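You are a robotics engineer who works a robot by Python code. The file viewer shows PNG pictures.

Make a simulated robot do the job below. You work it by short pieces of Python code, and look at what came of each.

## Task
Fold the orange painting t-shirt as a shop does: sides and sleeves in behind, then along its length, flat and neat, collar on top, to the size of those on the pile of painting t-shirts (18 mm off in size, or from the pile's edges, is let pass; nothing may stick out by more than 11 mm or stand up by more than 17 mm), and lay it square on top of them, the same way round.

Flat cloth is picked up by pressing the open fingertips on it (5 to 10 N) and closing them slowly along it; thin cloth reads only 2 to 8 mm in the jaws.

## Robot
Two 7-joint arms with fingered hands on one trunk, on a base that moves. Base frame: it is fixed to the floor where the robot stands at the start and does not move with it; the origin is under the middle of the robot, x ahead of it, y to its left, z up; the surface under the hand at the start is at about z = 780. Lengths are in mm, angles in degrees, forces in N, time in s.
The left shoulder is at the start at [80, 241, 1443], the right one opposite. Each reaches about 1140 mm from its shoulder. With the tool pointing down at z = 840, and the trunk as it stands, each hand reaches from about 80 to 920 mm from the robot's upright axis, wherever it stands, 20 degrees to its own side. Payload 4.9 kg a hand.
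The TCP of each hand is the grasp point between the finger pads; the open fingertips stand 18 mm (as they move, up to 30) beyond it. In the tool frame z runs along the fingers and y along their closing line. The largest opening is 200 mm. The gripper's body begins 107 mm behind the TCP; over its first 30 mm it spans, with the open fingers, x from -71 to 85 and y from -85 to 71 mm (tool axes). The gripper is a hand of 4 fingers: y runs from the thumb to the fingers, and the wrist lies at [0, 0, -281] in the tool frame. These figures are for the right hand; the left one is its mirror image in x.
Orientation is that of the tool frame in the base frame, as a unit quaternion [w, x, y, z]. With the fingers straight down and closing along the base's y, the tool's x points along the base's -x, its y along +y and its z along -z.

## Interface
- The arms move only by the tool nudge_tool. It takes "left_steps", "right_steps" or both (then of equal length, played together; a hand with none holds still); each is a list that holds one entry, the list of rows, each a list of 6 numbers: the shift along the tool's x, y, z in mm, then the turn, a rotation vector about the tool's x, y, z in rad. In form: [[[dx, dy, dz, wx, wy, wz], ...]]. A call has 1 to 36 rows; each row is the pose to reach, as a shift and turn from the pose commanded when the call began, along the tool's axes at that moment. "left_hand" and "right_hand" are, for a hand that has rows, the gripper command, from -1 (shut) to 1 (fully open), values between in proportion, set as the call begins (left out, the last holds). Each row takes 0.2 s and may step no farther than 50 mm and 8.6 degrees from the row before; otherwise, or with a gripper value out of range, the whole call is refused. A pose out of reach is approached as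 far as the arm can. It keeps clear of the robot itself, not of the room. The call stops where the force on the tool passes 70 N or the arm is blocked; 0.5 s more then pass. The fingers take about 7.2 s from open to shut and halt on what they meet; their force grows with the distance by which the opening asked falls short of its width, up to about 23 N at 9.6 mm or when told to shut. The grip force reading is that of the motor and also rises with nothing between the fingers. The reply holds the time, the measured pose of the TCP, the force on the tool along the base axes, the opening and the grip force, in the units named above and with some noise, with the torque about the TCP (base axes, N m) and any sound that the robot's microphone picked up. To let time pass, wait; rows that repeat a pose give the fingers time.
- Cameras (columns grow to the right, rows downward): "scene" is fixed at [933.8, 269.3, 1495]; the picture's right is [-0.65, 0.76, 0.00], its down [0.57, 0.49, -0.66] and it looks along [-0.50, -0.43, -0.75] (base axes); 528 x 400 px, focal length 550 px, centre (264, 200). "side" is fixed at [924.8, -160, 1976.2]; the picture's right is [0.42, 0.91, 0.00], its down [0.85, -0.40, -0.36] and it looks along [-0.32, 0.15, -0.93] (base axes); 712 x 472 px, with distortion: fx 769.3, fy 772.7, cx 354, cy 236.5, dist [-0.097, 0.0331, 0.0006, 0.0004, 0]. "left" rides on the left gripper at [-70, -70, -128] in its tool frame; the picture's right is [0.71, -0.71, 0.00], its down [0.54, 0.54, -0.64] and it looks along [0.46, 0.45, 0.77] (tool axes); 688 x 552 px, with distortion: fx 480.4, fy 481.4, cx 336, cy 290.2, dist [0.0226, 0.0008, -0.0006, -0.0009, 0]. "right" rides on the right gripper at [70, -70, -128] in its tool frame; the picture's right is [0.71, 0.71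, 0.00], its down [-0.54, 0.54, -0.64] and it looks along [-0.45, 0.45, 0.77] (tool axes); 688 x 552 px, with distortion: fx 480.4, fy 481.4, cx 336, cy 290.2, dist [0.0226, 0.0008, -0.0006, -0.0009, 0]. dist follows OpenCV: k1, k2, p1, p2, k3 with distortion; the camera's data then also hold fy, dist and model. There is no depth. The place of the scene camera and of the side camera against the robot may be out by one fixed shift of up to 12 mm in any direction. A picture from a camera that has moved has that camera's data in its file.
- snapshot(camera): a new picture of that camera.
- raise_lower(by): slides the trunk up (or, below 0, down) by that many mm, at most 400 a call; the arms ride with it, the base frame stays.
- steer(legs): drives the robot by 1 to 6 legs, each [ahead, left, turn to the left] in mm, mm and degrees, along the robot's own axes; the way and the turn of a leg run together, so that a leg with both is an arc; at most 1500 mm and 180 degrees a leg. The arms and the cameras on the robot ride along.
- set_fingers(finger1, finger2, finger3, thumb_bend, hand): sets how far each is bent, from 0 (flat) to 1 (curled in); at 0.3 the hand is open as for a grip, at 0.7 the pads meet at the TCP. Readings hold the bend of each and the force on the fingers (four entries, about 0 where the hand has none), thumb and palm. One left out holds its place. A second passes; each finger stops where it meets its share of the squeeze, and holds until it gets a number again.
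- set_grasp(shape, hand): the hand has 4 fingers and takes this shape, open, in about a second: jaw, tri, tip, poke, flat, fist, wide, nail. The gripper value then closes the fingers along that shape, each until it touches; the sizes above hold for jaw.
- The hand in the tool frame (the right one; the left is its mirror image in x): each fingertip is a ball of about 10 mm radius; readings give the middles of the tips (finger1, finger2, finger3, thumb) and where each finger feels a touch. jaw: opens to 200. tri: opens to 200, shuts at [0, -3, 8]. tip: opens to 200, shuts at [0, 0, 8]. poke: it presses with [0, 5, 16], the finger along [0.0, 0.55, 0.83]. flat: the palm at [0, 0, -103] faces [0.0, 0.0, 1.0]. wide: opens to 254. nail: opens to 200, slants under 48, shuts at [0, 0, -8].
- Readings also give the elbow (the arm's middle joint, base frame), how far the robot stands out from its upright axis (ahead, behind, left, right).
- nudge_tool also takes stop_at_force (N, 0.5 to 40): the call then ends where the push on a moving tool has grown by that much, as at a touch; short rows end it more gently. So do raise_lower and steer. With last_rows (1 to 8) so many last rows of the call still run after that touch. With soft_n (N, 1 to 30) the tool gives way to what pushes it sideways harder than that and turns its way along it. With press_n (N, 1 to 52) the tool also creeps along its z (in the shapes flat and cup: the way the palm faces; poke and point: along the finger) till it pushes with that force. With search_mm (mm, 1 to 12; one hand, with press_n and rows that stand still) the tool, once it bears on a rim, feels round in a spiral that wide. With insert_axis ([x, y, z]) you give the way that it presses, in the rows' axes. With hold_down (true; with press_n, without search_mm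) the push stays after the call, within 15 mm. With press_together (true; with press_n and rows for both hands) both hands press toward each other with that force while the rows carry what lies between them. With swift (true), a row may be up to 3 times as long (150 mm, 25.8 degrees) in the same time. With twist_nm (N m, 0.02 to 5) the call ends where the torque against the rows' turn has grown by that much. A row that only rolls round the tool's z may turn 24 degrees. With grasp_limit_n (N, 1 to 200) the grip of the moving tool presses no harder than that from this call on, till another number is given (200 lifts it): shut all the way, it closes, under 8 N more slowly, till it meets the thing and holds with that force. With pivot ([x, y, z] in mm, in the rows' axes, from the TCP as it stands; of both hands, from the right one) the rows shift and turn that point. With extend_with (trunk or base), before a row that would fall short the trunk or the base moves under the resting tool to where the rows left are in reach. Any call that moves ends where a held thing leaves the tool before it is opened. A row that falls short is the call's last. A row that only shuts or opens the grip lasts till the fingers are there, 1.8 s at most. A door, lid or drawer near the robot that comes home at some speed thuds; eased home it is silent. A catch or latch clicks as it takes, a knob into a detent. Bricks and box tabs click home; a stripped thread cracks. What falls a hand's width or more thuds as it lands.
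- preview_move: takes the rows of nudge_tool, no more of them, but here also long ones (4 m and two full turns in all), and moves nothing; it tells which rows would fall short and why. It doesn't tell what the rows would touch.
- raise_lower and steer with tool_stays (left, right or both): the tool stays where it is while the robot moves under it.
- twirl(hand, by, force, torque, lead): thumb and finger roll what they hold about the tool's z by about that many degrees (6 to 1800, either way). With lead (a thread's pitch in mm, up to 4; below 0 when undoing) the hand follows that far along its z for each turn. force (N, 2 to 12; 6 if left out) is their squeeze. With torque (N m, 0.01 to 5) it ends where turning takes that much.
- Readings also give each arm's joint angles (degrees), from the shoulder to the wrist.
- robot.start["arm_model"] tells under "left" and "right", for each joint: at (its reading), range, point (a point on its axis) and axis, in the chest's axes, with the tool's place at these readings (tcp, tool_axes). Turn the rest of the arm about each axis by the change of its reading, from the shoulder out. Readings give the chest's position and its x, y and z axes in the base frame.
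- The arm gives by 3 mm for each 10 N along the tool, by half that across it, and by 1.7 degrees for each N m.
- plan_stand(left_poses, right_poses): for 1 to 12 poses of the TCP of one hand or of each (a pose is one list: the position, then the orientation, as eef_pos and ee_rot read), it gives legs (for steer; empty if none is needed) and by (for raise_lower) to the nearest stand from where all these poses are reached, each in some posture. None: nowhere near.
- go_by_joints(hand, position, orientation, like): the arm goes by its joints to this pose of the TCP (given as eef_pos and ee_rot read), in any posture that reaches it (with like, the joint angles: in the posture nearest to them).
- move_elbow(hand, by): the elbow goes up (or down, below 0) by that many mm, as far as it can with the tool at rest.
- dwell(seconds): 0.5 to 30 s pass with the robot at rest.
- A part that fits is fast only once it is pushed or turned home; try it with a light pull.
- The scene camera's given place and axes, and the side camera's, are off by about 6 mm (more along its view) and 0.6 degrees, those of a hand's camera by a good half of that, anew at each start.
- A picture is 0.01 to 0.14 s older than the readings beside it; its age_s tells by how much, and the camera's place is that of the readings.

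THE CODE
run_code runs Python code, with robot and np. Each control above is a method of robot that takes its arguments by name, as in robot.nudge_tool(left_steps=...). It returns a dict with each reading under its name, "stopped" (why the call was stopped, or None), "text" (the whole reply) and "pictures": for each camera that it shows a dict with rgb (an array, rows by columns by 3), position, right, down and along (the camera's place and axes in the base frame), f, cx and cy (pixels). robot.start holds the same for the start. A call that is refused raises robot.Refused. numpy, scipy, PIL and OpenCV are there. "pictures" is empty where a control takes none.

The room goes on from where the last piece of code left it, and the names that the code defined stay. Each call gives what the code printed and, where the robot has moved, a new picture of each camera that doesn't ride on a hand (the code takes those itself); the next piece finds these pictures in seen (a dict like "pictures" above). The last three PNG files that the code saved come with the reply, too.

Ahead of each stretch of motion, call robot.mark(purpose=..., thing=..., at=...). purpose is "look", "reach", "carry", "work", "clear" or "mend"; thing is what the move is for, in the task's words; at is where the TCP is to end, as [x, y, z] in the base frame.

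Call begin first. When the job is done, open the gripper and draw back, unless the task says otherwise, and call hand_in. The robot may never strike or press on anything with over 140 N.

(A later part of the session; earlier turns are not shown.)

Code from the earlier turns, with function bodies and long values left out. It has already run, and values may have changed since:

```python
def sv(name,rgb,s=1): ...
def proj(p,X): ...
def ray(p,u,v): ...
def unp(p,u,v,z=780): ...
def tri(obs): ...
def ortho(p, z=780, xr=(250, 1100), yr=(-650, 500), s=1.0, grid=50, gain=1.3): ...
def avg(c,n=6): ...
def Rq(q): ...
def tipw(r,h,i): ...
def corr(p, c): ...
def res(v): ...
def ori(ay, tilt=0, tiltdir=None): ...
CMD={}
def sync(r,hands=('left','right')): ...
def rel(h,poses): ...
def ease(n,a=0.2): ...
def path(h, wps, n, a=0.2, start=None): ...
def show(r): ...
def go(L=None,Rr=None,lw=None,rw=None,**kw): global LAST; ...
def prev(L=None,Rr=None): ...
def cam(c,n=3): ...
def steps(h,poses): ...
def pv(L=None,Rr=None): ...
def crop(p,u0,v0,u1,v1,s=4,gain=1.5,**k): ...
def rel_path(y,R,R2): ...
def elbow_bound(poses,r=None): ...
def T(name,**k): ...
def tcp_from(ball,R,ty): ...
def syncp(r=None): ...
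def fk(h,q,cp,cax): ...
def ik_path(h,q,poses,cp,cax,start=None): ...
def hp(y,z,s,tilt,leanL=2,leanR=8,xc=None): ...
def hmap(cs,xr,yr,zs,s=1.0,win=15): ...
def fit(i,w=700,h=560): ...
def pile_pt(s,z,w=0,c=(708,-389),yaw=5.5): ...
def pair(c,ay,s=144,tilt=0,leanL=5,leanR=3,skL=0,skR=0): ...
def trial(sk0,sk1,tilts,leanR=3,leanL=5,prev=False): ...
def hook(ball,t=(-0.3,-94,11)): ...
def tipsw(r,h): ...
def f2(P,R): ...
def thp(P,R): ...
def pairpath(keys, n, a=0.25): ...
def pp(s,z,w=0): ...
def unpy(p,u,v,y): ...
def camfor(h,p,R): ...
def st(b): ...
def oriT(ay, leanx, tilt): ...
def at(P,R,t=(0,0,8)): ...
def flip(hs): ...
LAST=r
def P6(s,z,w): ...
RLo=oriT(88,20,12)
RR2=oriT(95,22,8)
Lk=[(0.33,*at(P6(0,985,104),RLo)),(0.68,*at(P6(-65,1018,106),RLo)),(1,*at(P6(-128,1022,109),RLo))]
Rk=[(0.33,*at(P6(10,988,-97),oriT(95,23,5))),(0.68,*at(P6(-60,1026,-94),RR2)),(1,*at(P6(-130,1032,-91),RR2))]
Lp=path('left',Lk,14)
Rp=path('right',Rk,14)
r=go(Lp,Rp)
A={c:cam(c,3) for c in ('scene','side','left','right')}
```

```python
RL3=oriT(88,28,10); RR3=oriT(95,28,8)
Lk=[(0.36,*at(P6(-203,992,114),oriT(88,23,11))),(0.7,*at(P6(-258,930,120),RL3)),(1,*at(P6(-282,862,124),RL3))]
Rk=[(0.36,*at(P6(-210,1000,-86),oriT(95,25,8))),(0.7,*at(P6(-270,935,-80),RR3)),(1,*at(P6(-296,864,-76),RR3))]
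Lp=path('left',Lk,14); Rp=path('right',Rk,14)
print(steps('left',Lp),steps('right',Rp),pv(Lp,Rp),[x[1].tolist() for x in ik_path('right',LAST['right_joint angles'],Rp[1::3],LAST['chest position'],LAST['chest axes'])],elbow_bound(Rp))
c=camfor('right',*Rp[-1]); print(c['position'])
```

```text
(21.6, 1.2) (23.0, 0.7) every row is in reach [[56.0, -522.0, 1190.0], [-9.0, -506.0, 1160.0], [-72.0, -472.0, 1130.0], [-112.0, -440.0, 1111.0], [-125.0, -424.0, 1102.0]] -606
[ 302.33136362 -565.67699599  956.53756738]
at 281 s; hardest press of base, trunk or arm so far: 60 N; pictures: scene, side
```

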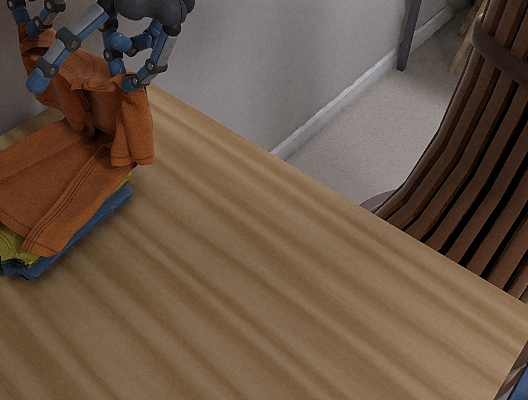

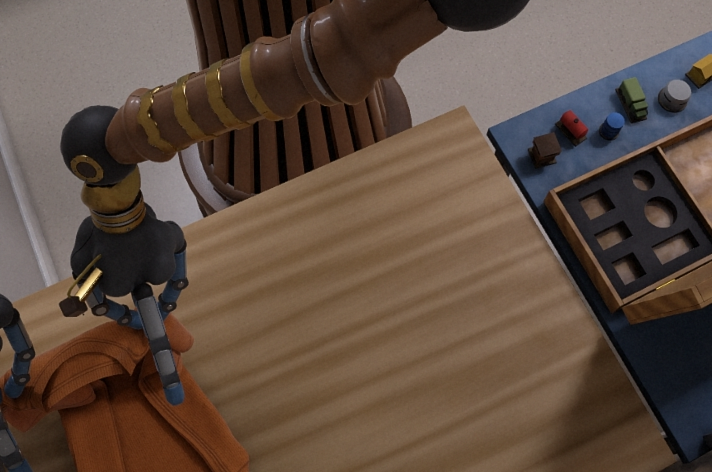

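```python
r=go(Lp[:6],Rp[:6]) if False else go(Lp,Rp)
A={c:cam(c,3) for c in ('scene','side','left','right')}
sv('b.png',np.hstack([crop(A[h],0,0,688,552,1.2,1.6,step=40) for h in ('left','right')]))
sv('c.png',crop(A['scene'],0,20,280,300,3.8,1.5,step=20))
sv('a.png',crop(A['side'],0,220,280,472,3.8,1.6,step=20))
```

```text
t 284.6 stopped None chest [3.7, 94.2, 1443.7]
left [411.6, -300.2, 865.0] z [ 0.46 -0.16 -0.87] ay 88.1 F [-0.4, -0.5, 1.0] w 125.3 gf 0.0 ff [0.0, 0.0, 0.0, 0.0, 0.0, 0.0] tips [0.4, 13.7, 9.7] [0.0, -8.9, 6.7] q [-17.7, 83.2, -127.7, 92.9, -128.9, 69.9, 60.8] el [487.0, 4.0, 1366.0]
right [419.9, -501.1, 869.4] z [ 0.48 -0.07 -0.88] ay 94.9 F [-1.6, -0.2, 0.1] w 53.5 gf 0.1 ff [0.0, 0.0, 0.1, 0.0, 0.0, 0.0] tips [-0.4, 11.3, 9.1] [0.0, -7.9, 5.8] q [100.6, 45.1, -108.7, 113.4, 38.0, -65.5, -97.2] el [-130.0, -439.0, 1119.0]
at 285 s; hardest press of base, trunk or arm so far: 60 N; pictures: scene, side, b.png, c.png, a.png
```

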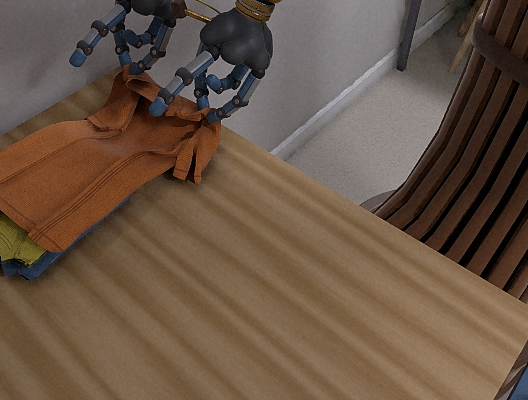

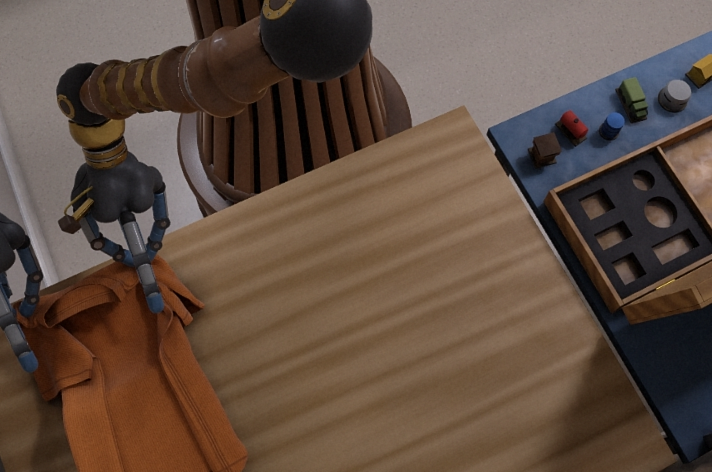

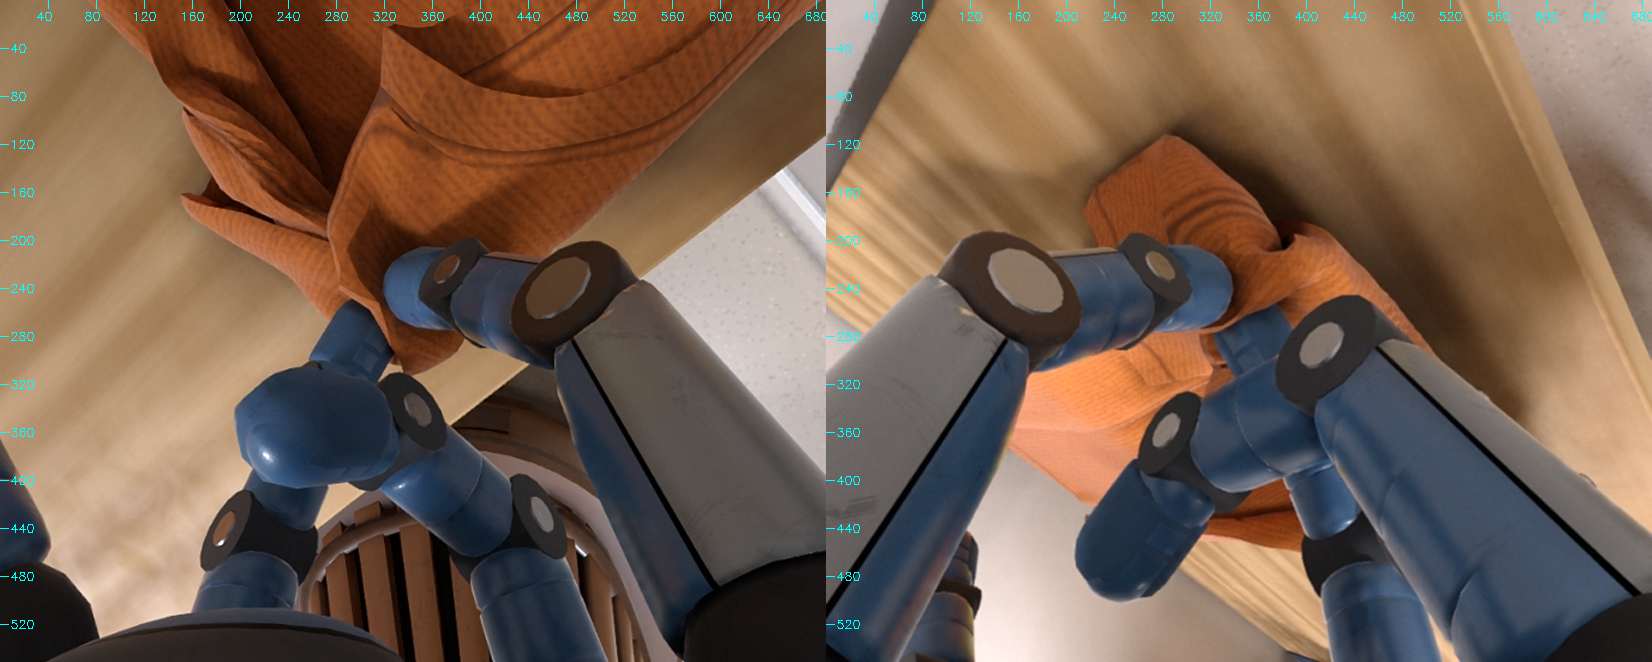

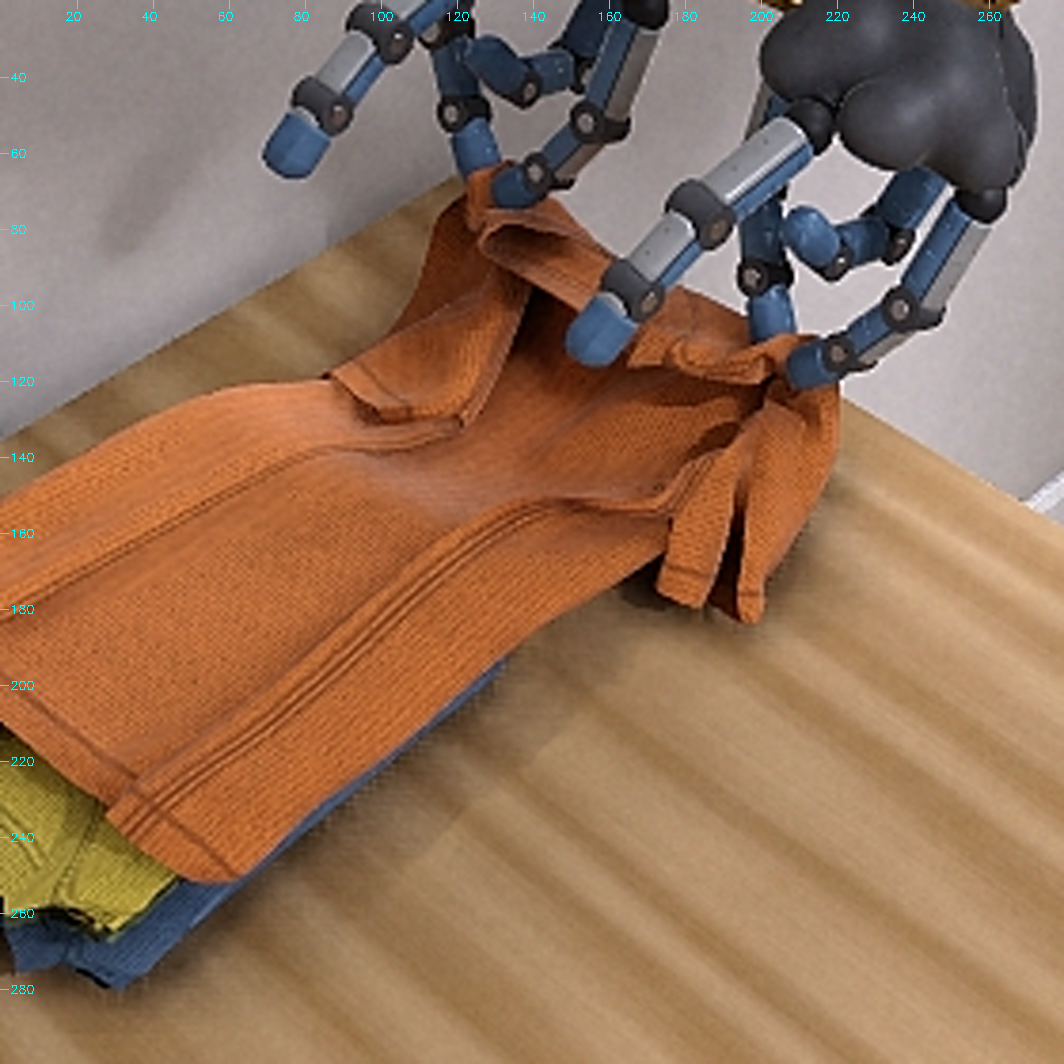

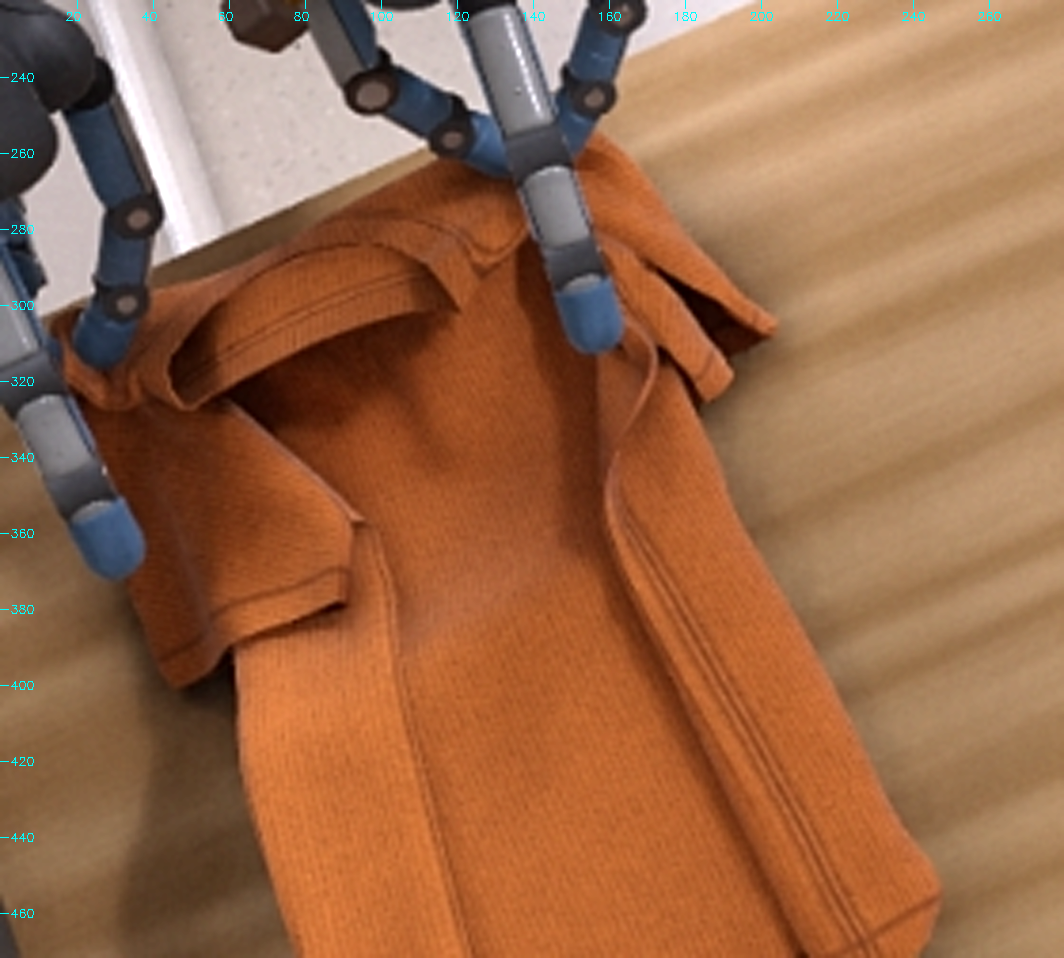

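```python
Lp=path('left',[(1,*at(P6(-281,812,125),oriT(88,26,6)))],6); Rp=path('right',[(1,*at(P6(-294,812,-77),oriT(95,24,4)))],6)
print(pv(Lp,Rp))
r=go(Lp,Rp)
r=robot.set_fingers(finger2=0.65,thumb_bend=0.65,hand='left')
r=robot.set_fingers(finger2=0.65,thumb_bend=0.65,hand='right'); LAST=r
A={c:cam(c,3) for c in ('scene','side','left','right')}
sv('b.png',np.hstack([crop(A[h],0,0,688,552,1.2,1.6,step=40) for h in ('left','right')]))
sv('c.png',crop(A['scene'],60,30,260,220,5,1.5,step=20))
sv('a.png',crop(A['side'],0,230,240,430,4.5,1.6,step=20))
```

```text
every row is in reach
t 287.2 stopped None chest [3.7, 94.3, 1443.7]
left [412.8, -299.0, 815.3] z [ 0.43 -0.1  -0.9 ] ay 88.0 F [-0.4, -1.3, 0.6] w 125.3 gf 0.1 ff [0.0, 0.0, 0.1, 0.1, 0.1, 0.0] tips [0.4, 13.7, 9.7] [0.0, -8.9, 6.7] q [-19.7, 78.9, -128.5, 85.0, -125.6, 66.9, 54.7] el [471.0, -3.0, 1333.0]
right [423.6, -502.3, 818.1] z [ 0.41 -0.02 -0.91] ay 95.3 F [-2.1, 0.4, 0.6] w 53.5 gf 0.1 ff [0.1, 0.0, 0.0, 0.1, 0.0, 0.1] tips [0.2, 13.3, 9.1] [0.0, -7.9, 5.8] q [94.5, 47.5, -109.5, 105.3, 42.4, -62.4, -95.8] el [-104.0, -461.0, 1131.0]
at 291 s; hardest press of base, trunk or arm so far: 60 N; pictures: scene, side, b.png, c.png, a.png
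```

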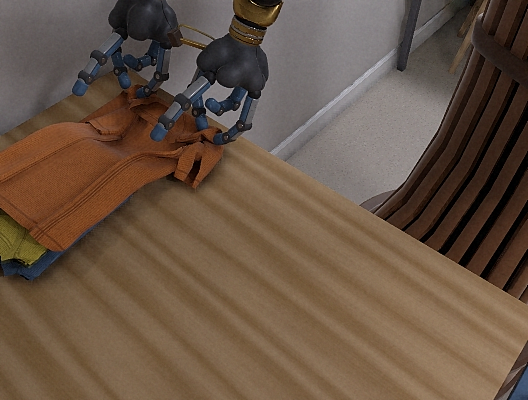

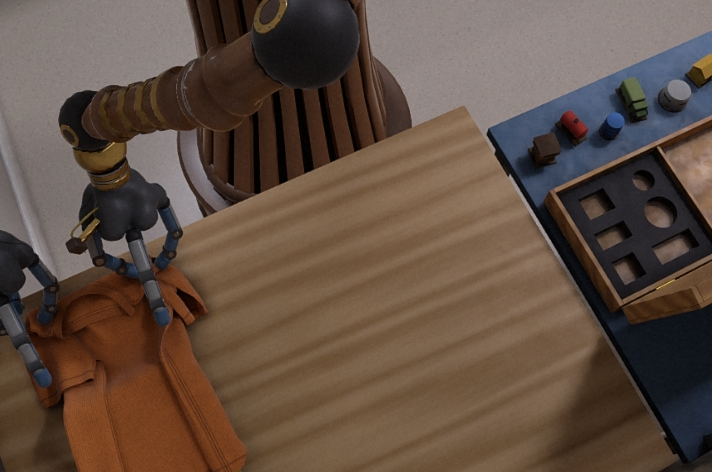

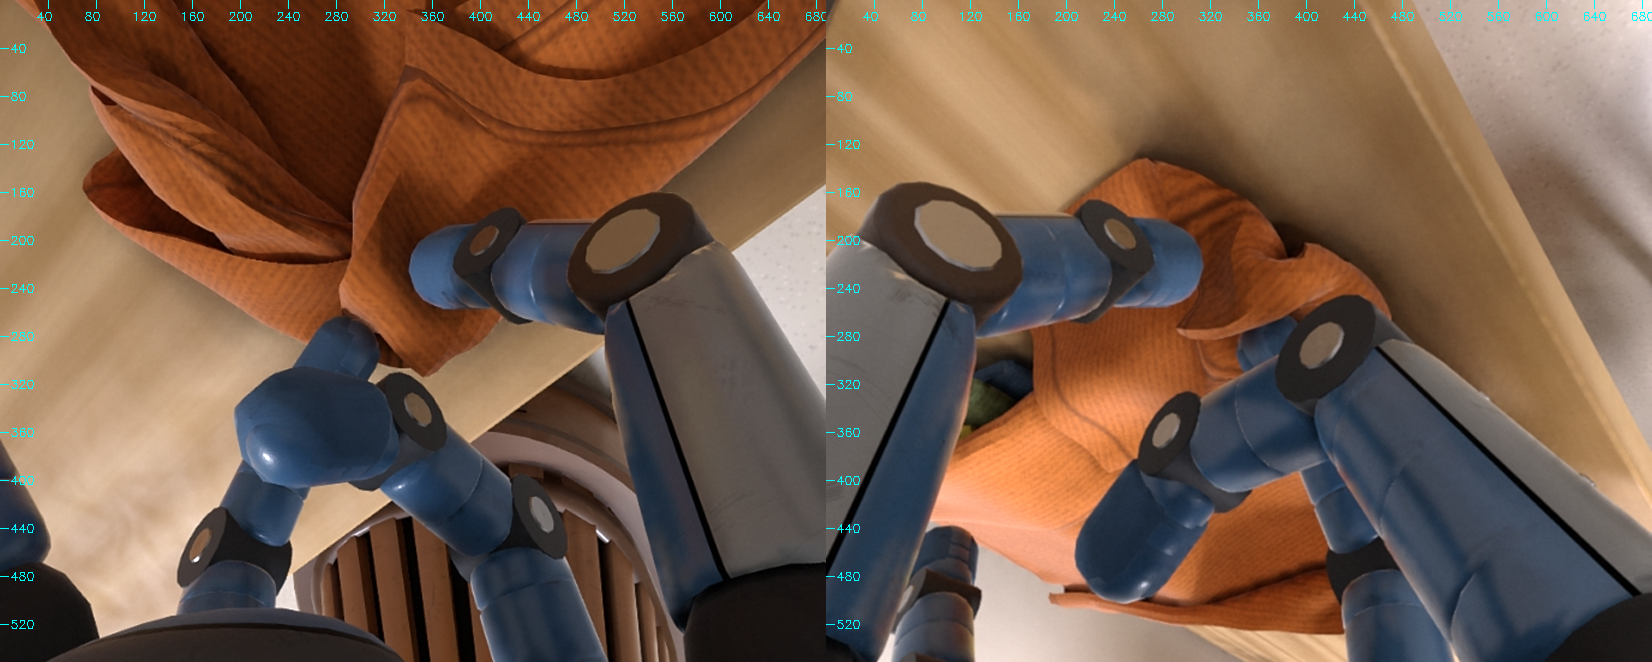

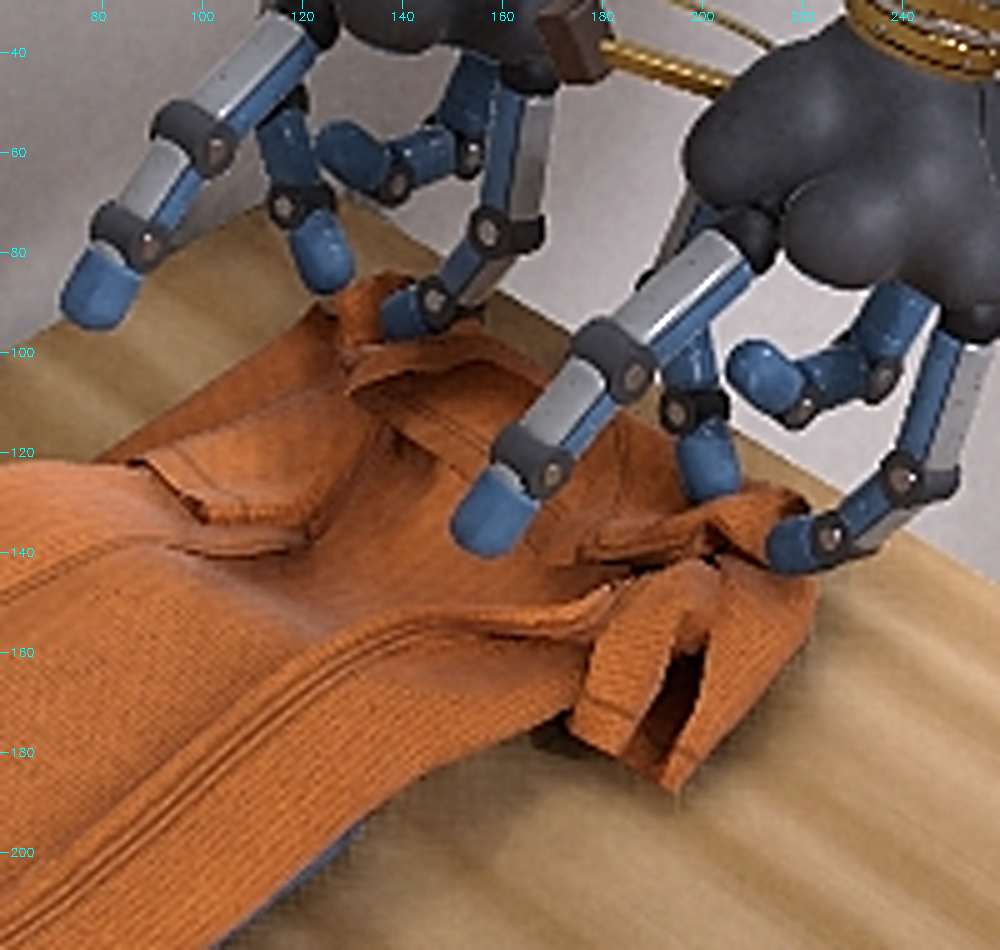

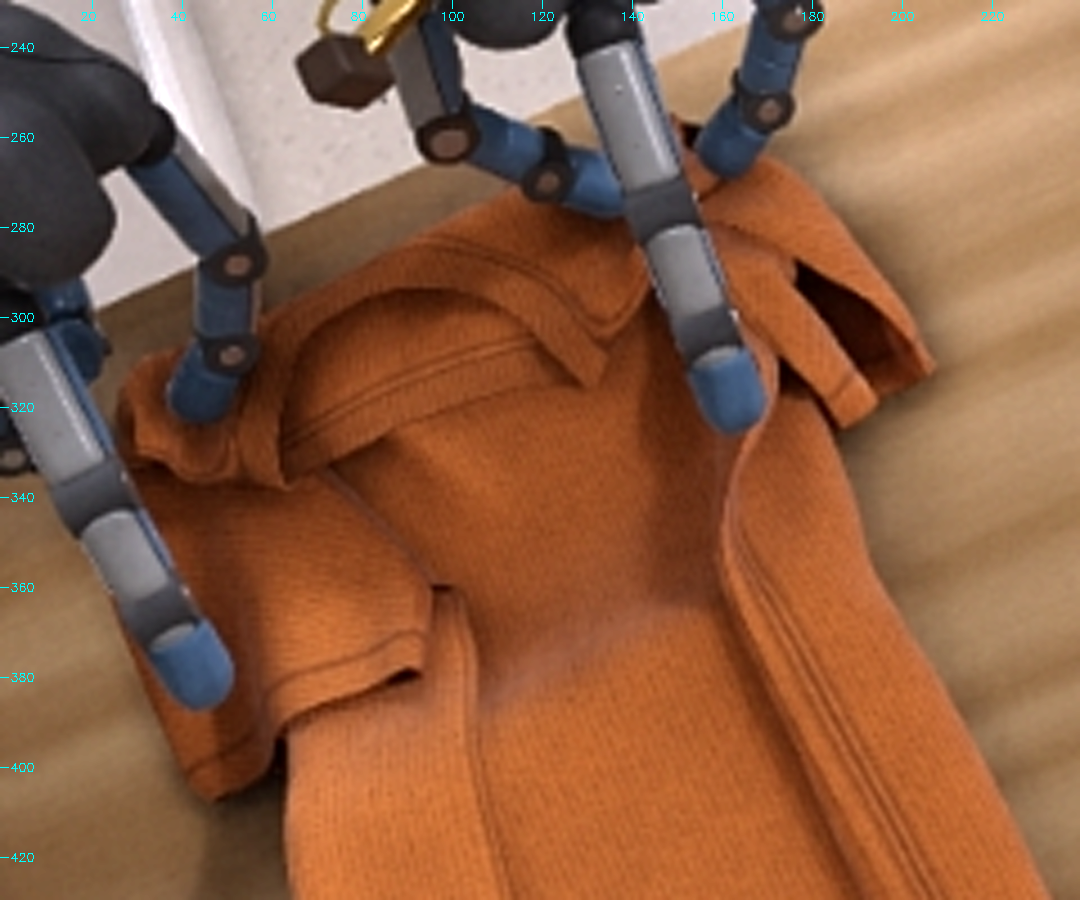

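```python
pl,Rl=CMD['left']; pr,Rr_=CMD['right']
Lp=path('left',[(0.3,pl+[-6,3,55],Rl),(1,(470,-140,935),oriT(88,15,6))],16)
Rp=path('right',[(0.2,pr+[-4,3,58],Rr_),(0.6,(580,-450,960),oriT(97,22,8)),(1,(740,-415,985),oriT(103,20,12))],16)
print(steps('left',Lp),steps('right',Rp),pv(Lp,Rp),[x[1][1] for x in ik_path('right',LAST['right_joint angles'],Rp[1::2],LAST['chest position'],LAST['chest axes'])],elbow_bound(Rp))
```

```text
(25.3, 1.1) (42.6, 1.3) every row is in reach [np.float64(-469.0), np.float64(-479.0), np.float64(-496.0), np.float64(-511.0), np.float64(-513.0), np.float64(-506.0), np.float64(-490.0), np.float64(-478.0)] -605
at 291 s; hardest press of base, trunk or arm so far: 60 N; pictures: scene, side
```

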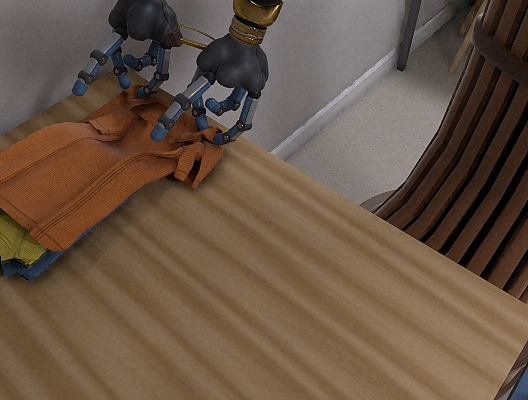

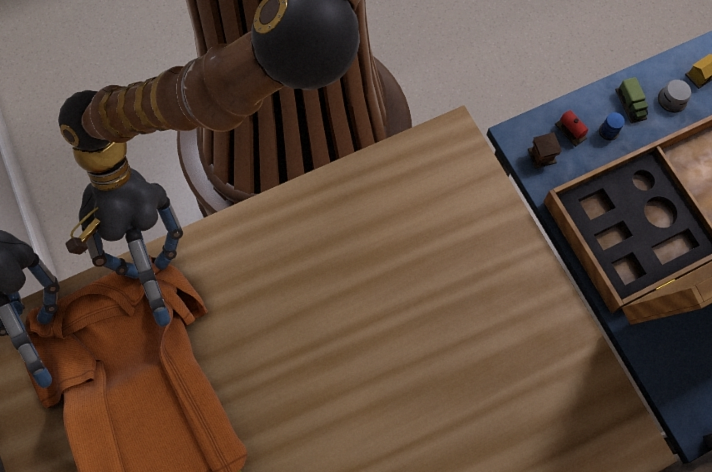

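```python
Lp=path('left',[(0.4,pl+[-6,3,55],Rl),(1,(440,-190,935),oriT(88,15,6))],10)
Rp=path('right',[(0.4,pr+[-4,3,58],Rr_),(1,(470,-480,975),oriT(97,15,12))],10)
r=go(Lp,Rp)
A={c:cam(c,5) for c in ('scene','side','left','right')}
sv('b.png',np.hstack([crop(A[h],0,0,688,552,1.2,1.6,step=40) for h in ('left','right')]))
sv('c.png',crop(A['scene'],0,50,260,290,4.2,1.5,step=20))
sv('a.png',ortho(A['side'],805,(340,820),(-580,-220),2.4,25,1.6))
```

```text
t 291.9 stopped stopped in row 3 (left hand): the held thing left the tool; the commanded pose is now the measured one chest [3.6, 94.5, 1443.6]
left [407.3, -297.4, 850.6] z [ 0.43 -0.1  -0.9 ] ay 87.9 F [-0.2, -0.3, -0.2] w 126.0 gf 0.0 ff [0.0, 0.1, 0.0, 0.1, 0.1, 0.1] tips [-0.4, 23.2, 8.1] [0.7, -18.2, 4.5] q [-18.6, 81.9, -127.0, 89.5, -124.2, 69.3, 55.2] el [481.0, 0.0, 1356.0]
right [420.0, -501.4, 852.3] z [ 0.41 -0.03 -0.91] ay 95.3 F [1.0, -0.2, -1.1] w 55.6 gf 0.1 ff [0.0, 0.0, 0.0, 0.1, 0.0, 0.1] tips [-0.4, 22.4, 7.9] [1.2, -18.6, 6.5] q [95.0, 49.4, -108.2, 109.5, 43.7, -65.4, -94.1] el [-111.0, -471.0, 1143.0]
at 292 s; hardest press of base, trunk or arm so far: 60 N; pictures: scene, side, b.png, c.png, a.png
```

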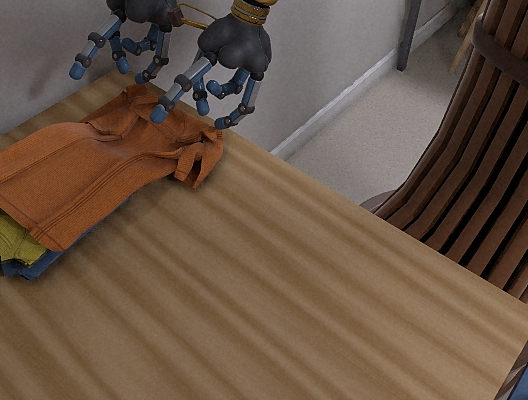

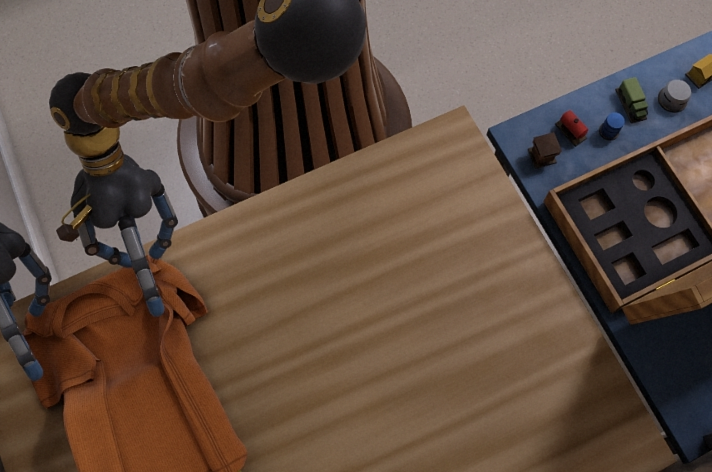

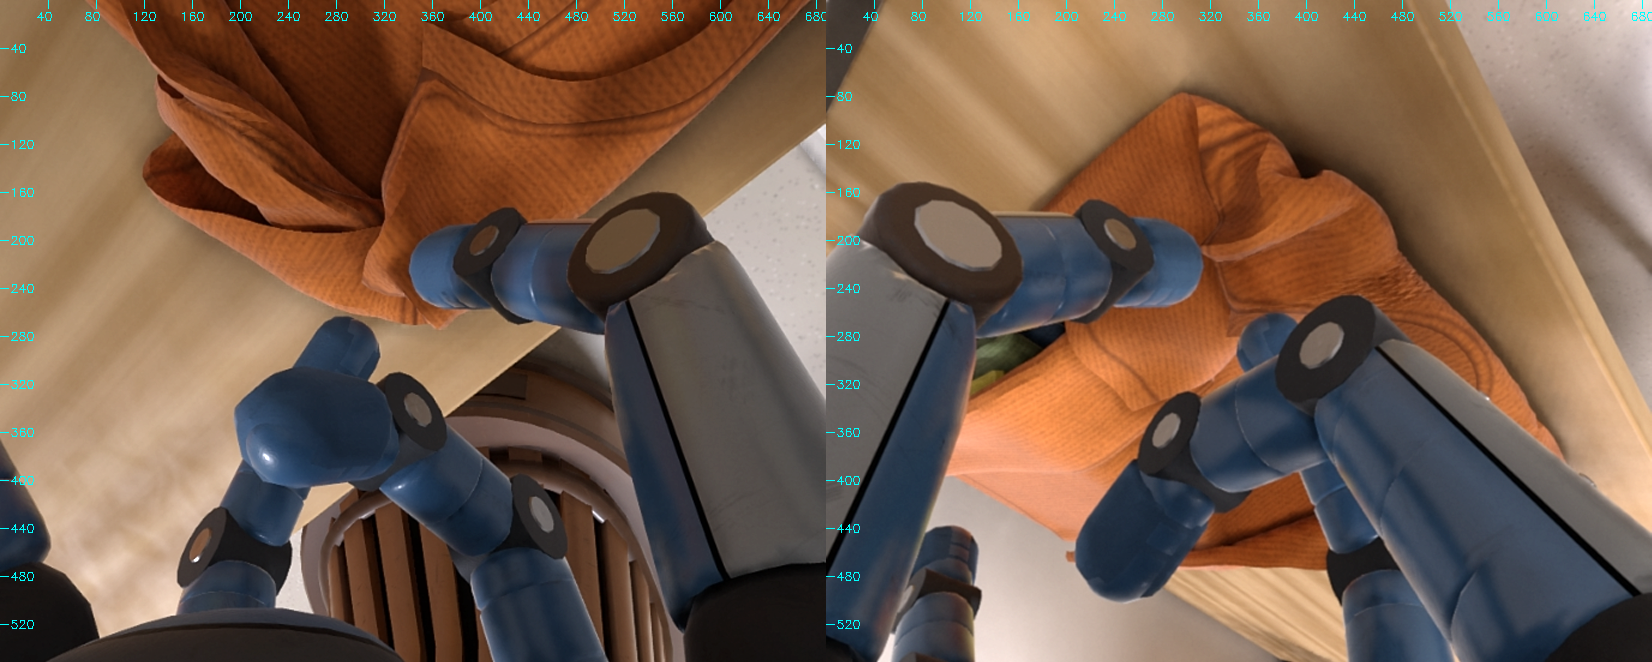

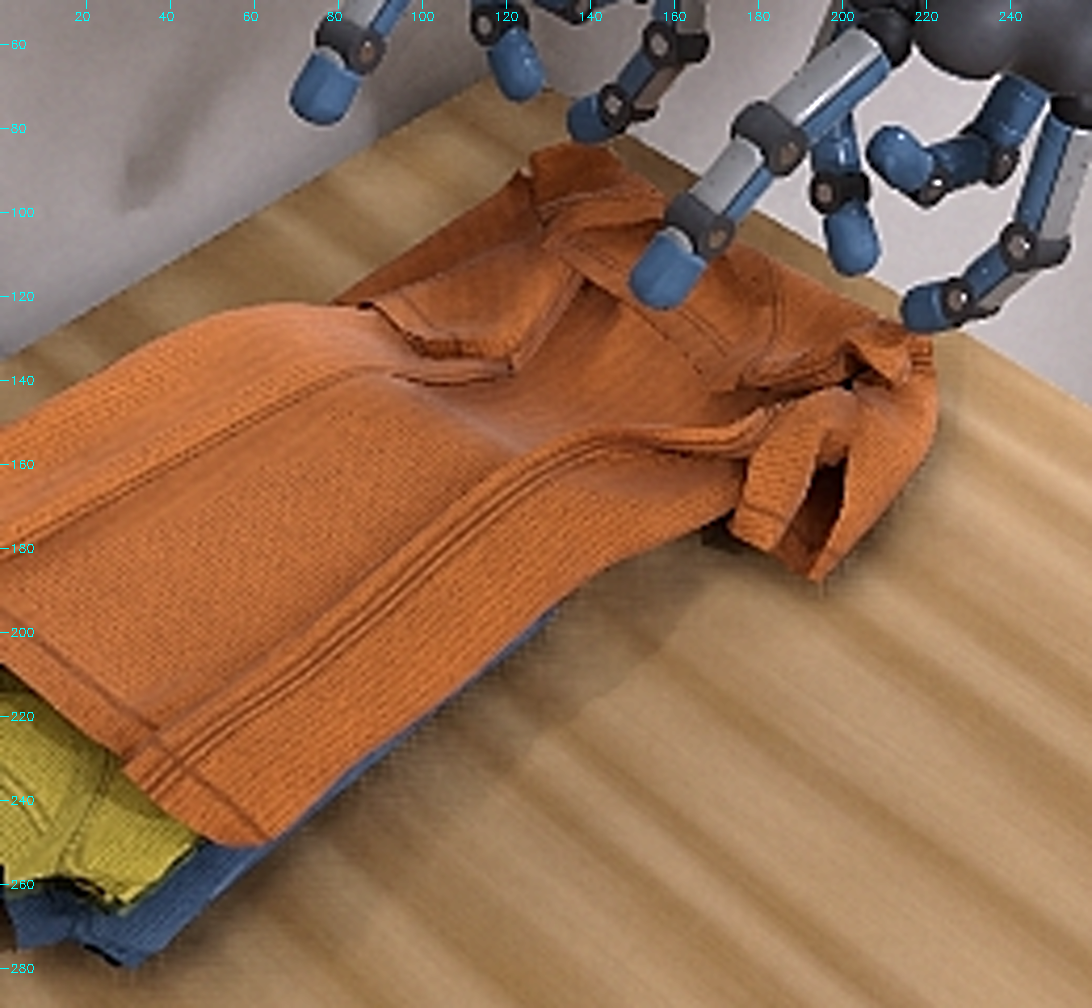

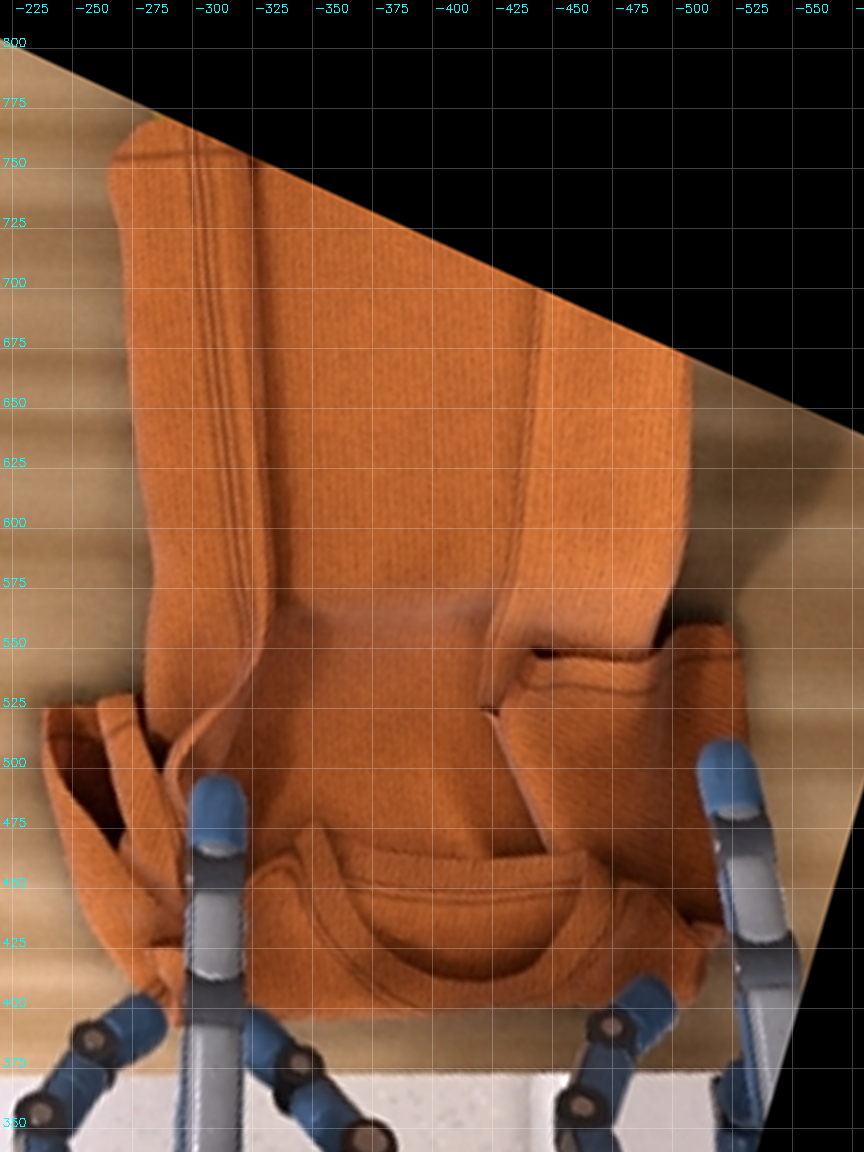

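```python
sync(LAST)
pl,Rl=CMD['left']; pr,Rr_=CMD['right']
RLs=oriT(90,25,3)
Rp=path('right',[(0.15,pr+[4,3,40],Rr_),(0.55,(580,-450,960),oriT(97,22,8)),(1,(745,-420,985),oriT(105,20,12))],16)
Lp=path('left',[(0.3,pl+[3,0,15],Rl),(0.55,pl+[15,-25,25],RLs),(1,*at((462,-405,850),RLs,(0,2,7)))],16)
print(steps('left',Lp),steps('right',Rp),pv(Lp,Rp),[x[1][1] for x in ik_path('right',LAST['right_joint angles'],Rp[1::2],LAST['chest position'],LAST['chest axes'])])
T('neck edge L tip',side=(132,315),scene=(175,141)); T('neck edge R tip',side=(63,337),scene=(130,108))
```

```text
(16.8, 1.0) (39.7, 1.4) every row is in reach [np.float64(-480.0), np.float64(-491.0), np.float64(-507.0), np.float64(-514.0), np.float64(-513.0), np.float64(-505.0), np.float64(-490.0), np.float64(-479.0)]
neck edge L tip [ 465.6 -350.5  788.6] [[-0.1, -4.0], [-2.9, 1.7]]
neck edge R tip [ 467.5 -461.4  813. ] [[-0.0, -0.1], [-0.1, 0.1]]
at 292 s; hardest press of base, trunk or arm so far: 60 N; pictures: scene, side
```

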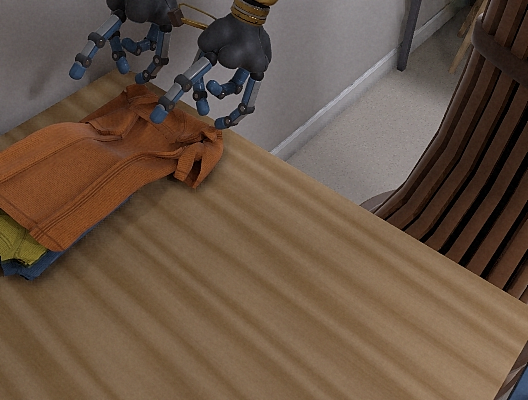

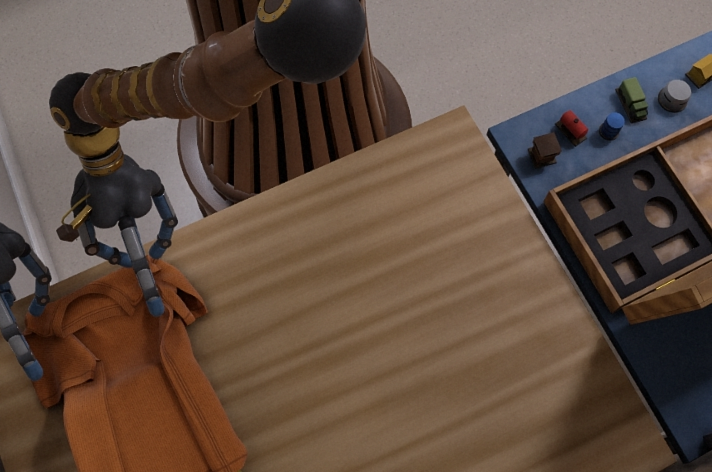

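```python
Lp=path('left',[(0.3,pl+[3,0,15],Rl),(0.6,pl+[15,-35,22],RLs),(0.85,*at((452,-402,845),RLs,(0,2,7))),(1,*at((450,-405,815),RLs,(0,2,7)))],16)
robot.mark(purpose="mend",thing="orange painting t-shirt (collar folded back)",at=[340,-405,805])
r=go(Lp,Rp); print(tipsw(r,'left'))
A={c:cam(c,4) for c in ('scene','side','left','right')}
sv('b.png',np.hstack([crop(A[h],0,0,688,552,1.2,1.6,step=40) for h in ('left','right')]))
sv('c.png',crop(A['scene'],60,50,260,220,5,1.5,step=20))
sv('a.png',ortho(A['right'],848,(600,870),(-540,-240),3,25,1.5))
```

```text
t 295.7 stopped None chest [5.8, 93.9, 1443.6]
left [447.1, -407.2, 820.9] z [ 0.42 -0.05 -0.91] ay 90.1 F [-0.9, -1.8, 0.0] w 126.0 gf 0.0 ff [0.0, 0.1, 0.1, 0.1, 0.1, 0.0] tips [-0.4, 23.2, 8.1] [0.7, -18.2, 4.5] q [-30.6, 75.1, -121.5, 56.3, -112.9, 64.6, 34.3] el [401.0, -53.0, 1308.0]
right [745.5, -420.3, 985.0] z [ 0.38 -0.1  -0.92] ay 104.6 F [-0.1, -0.8, -0.8] w 55.6 gf 0.1 ff [0.0, 0.0, 0.0, 0.0, 0.0, 0.1] tips [-0.4, 22.4, 7.9] [1.2, -18.6, 6.5] q [39.8, 62.5, -81.1, 80.6, 48.4, -73.9, -87.5] el [230.0, -479.0, 1243.0]
[[ 569.4 -404.1  888.9]
 [ 450.9 -384.4  812.5]
 [ 447.6 -404.1  883. ]
 [ 448.4 -425.6  817.5]]
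at 296 s; hardest press of base, trunk or arm so far: 60 N; pictures: scene, side, b.png, c.png, a.png
```

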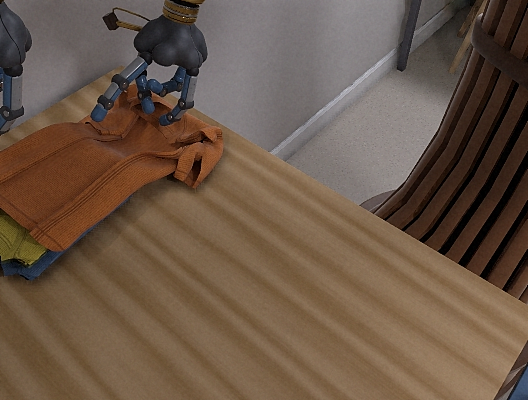

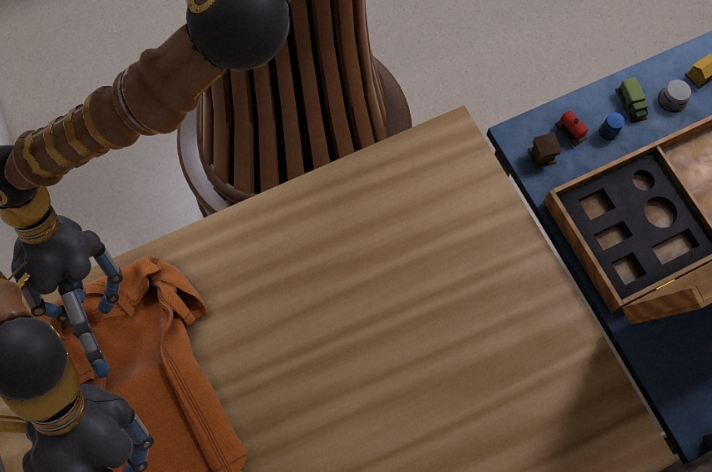

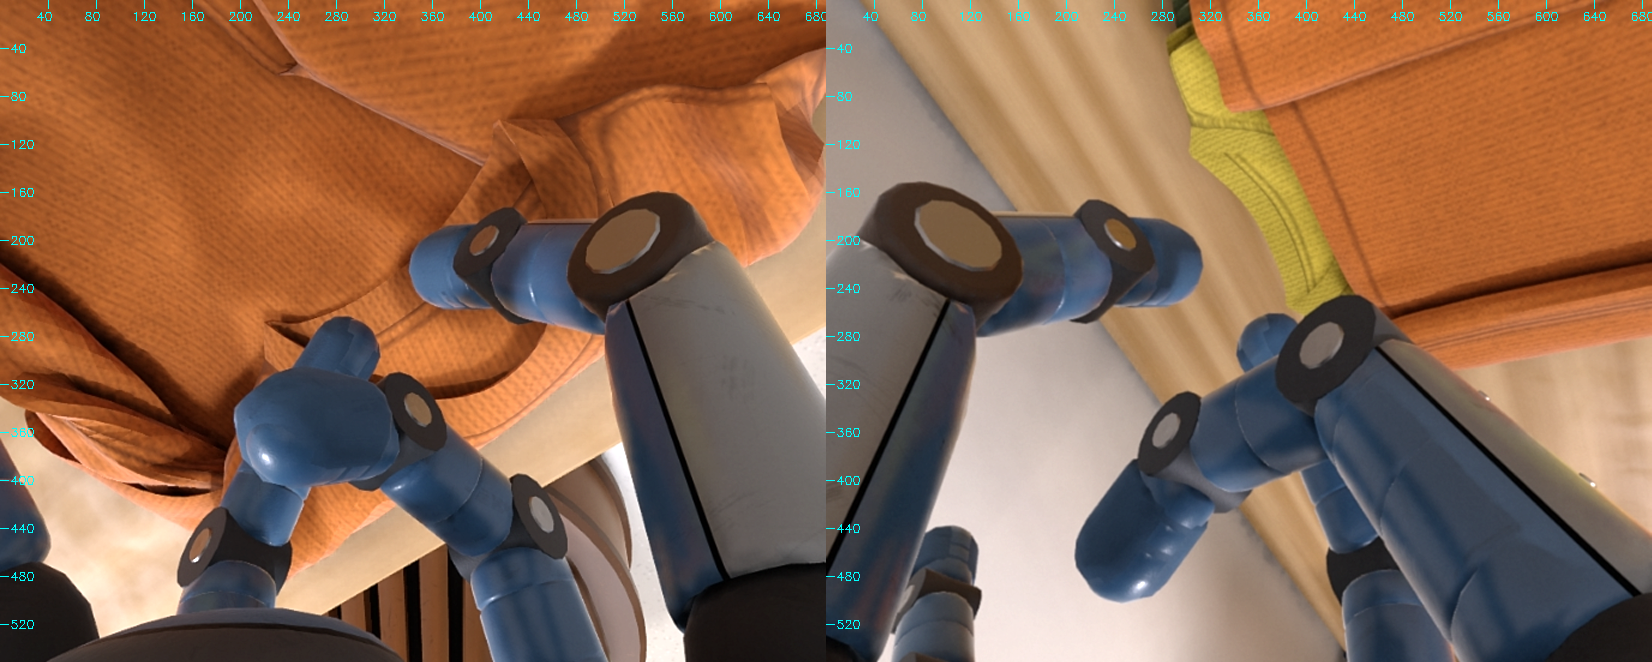

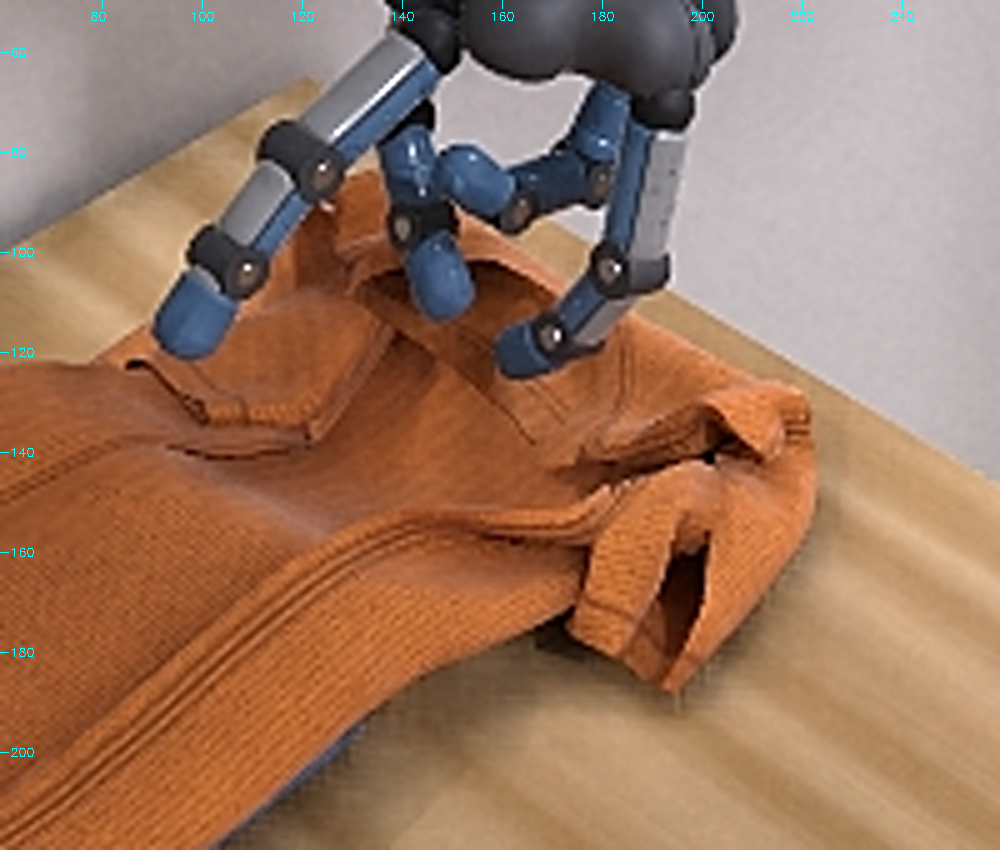

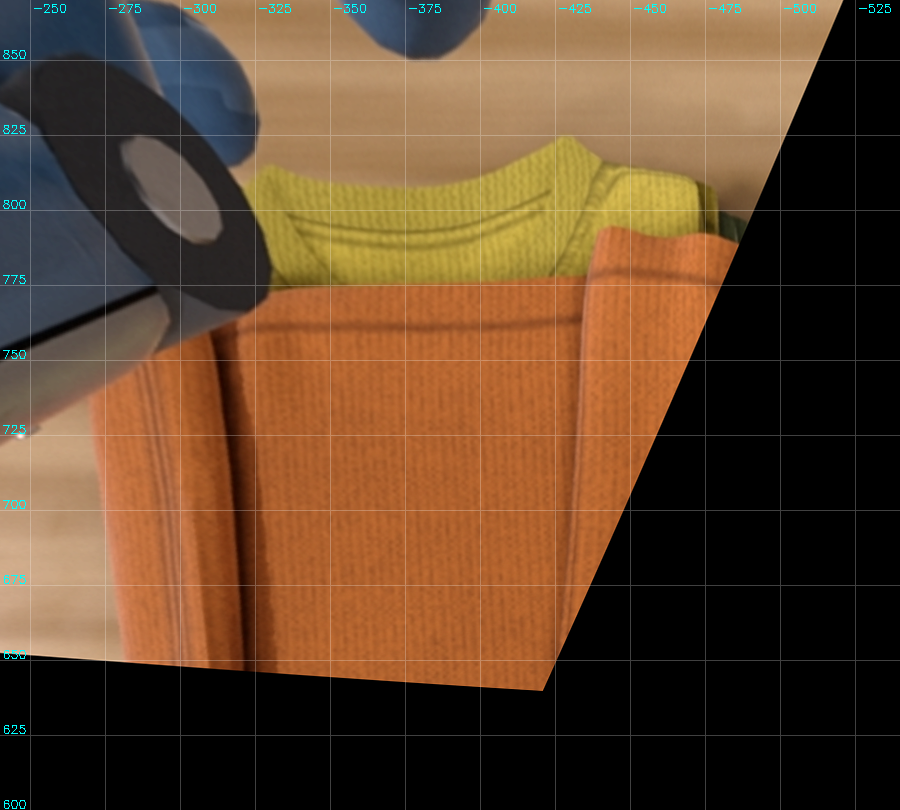

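```python
for c in ['side','scene','left','right']: A[c]=cam(c)
o=ortho(A['side'],z=800,xr=(300,900),yr=(-620,-150),s=1.6)
sv('a',o,1)
sv('b',np.hstack([np.clip(A['left']['rgb']*1.3,0,255).astype(np.uint8),np.clip(A['right']['rgb']*1.3,0,255).astype(np.uint8)]),1)
sv('c',np.clip(A['scene']['rgb']*1.3,0,255).astype(np.uint8),2)
```

```text
Traceback (most recent call last):
  File "code134", line 3, in <module>
    sv('a',o,1)
    ~~^^^^^^^^^
  File "code1", line 13, in sv
    im.save(name)
    ~~~~~~~^^^^^^
ValueError: unknown file extension:
at 296 s; hardest press of base, trunk or arm so far: 60 N; pictures: none, as the robot has not moved
```

```python
sv('a.png',o,1)
sv('b.png',np.hstack([np.clip(A['left']['rgb']*1.3,0,255).astype(np.uint8),np.clip(A['right']['rgb']*1.3,0,255).astype(np.uint8)]),1)
sv('c.png',np.clip(A['scene']['rgb']*1.3,0,255).astype(np.uint8),2)
```

```text
at 296 s; hardest press of base, trunk or arm so far: 60 N; pictures: a.png, b.png, c.png
```

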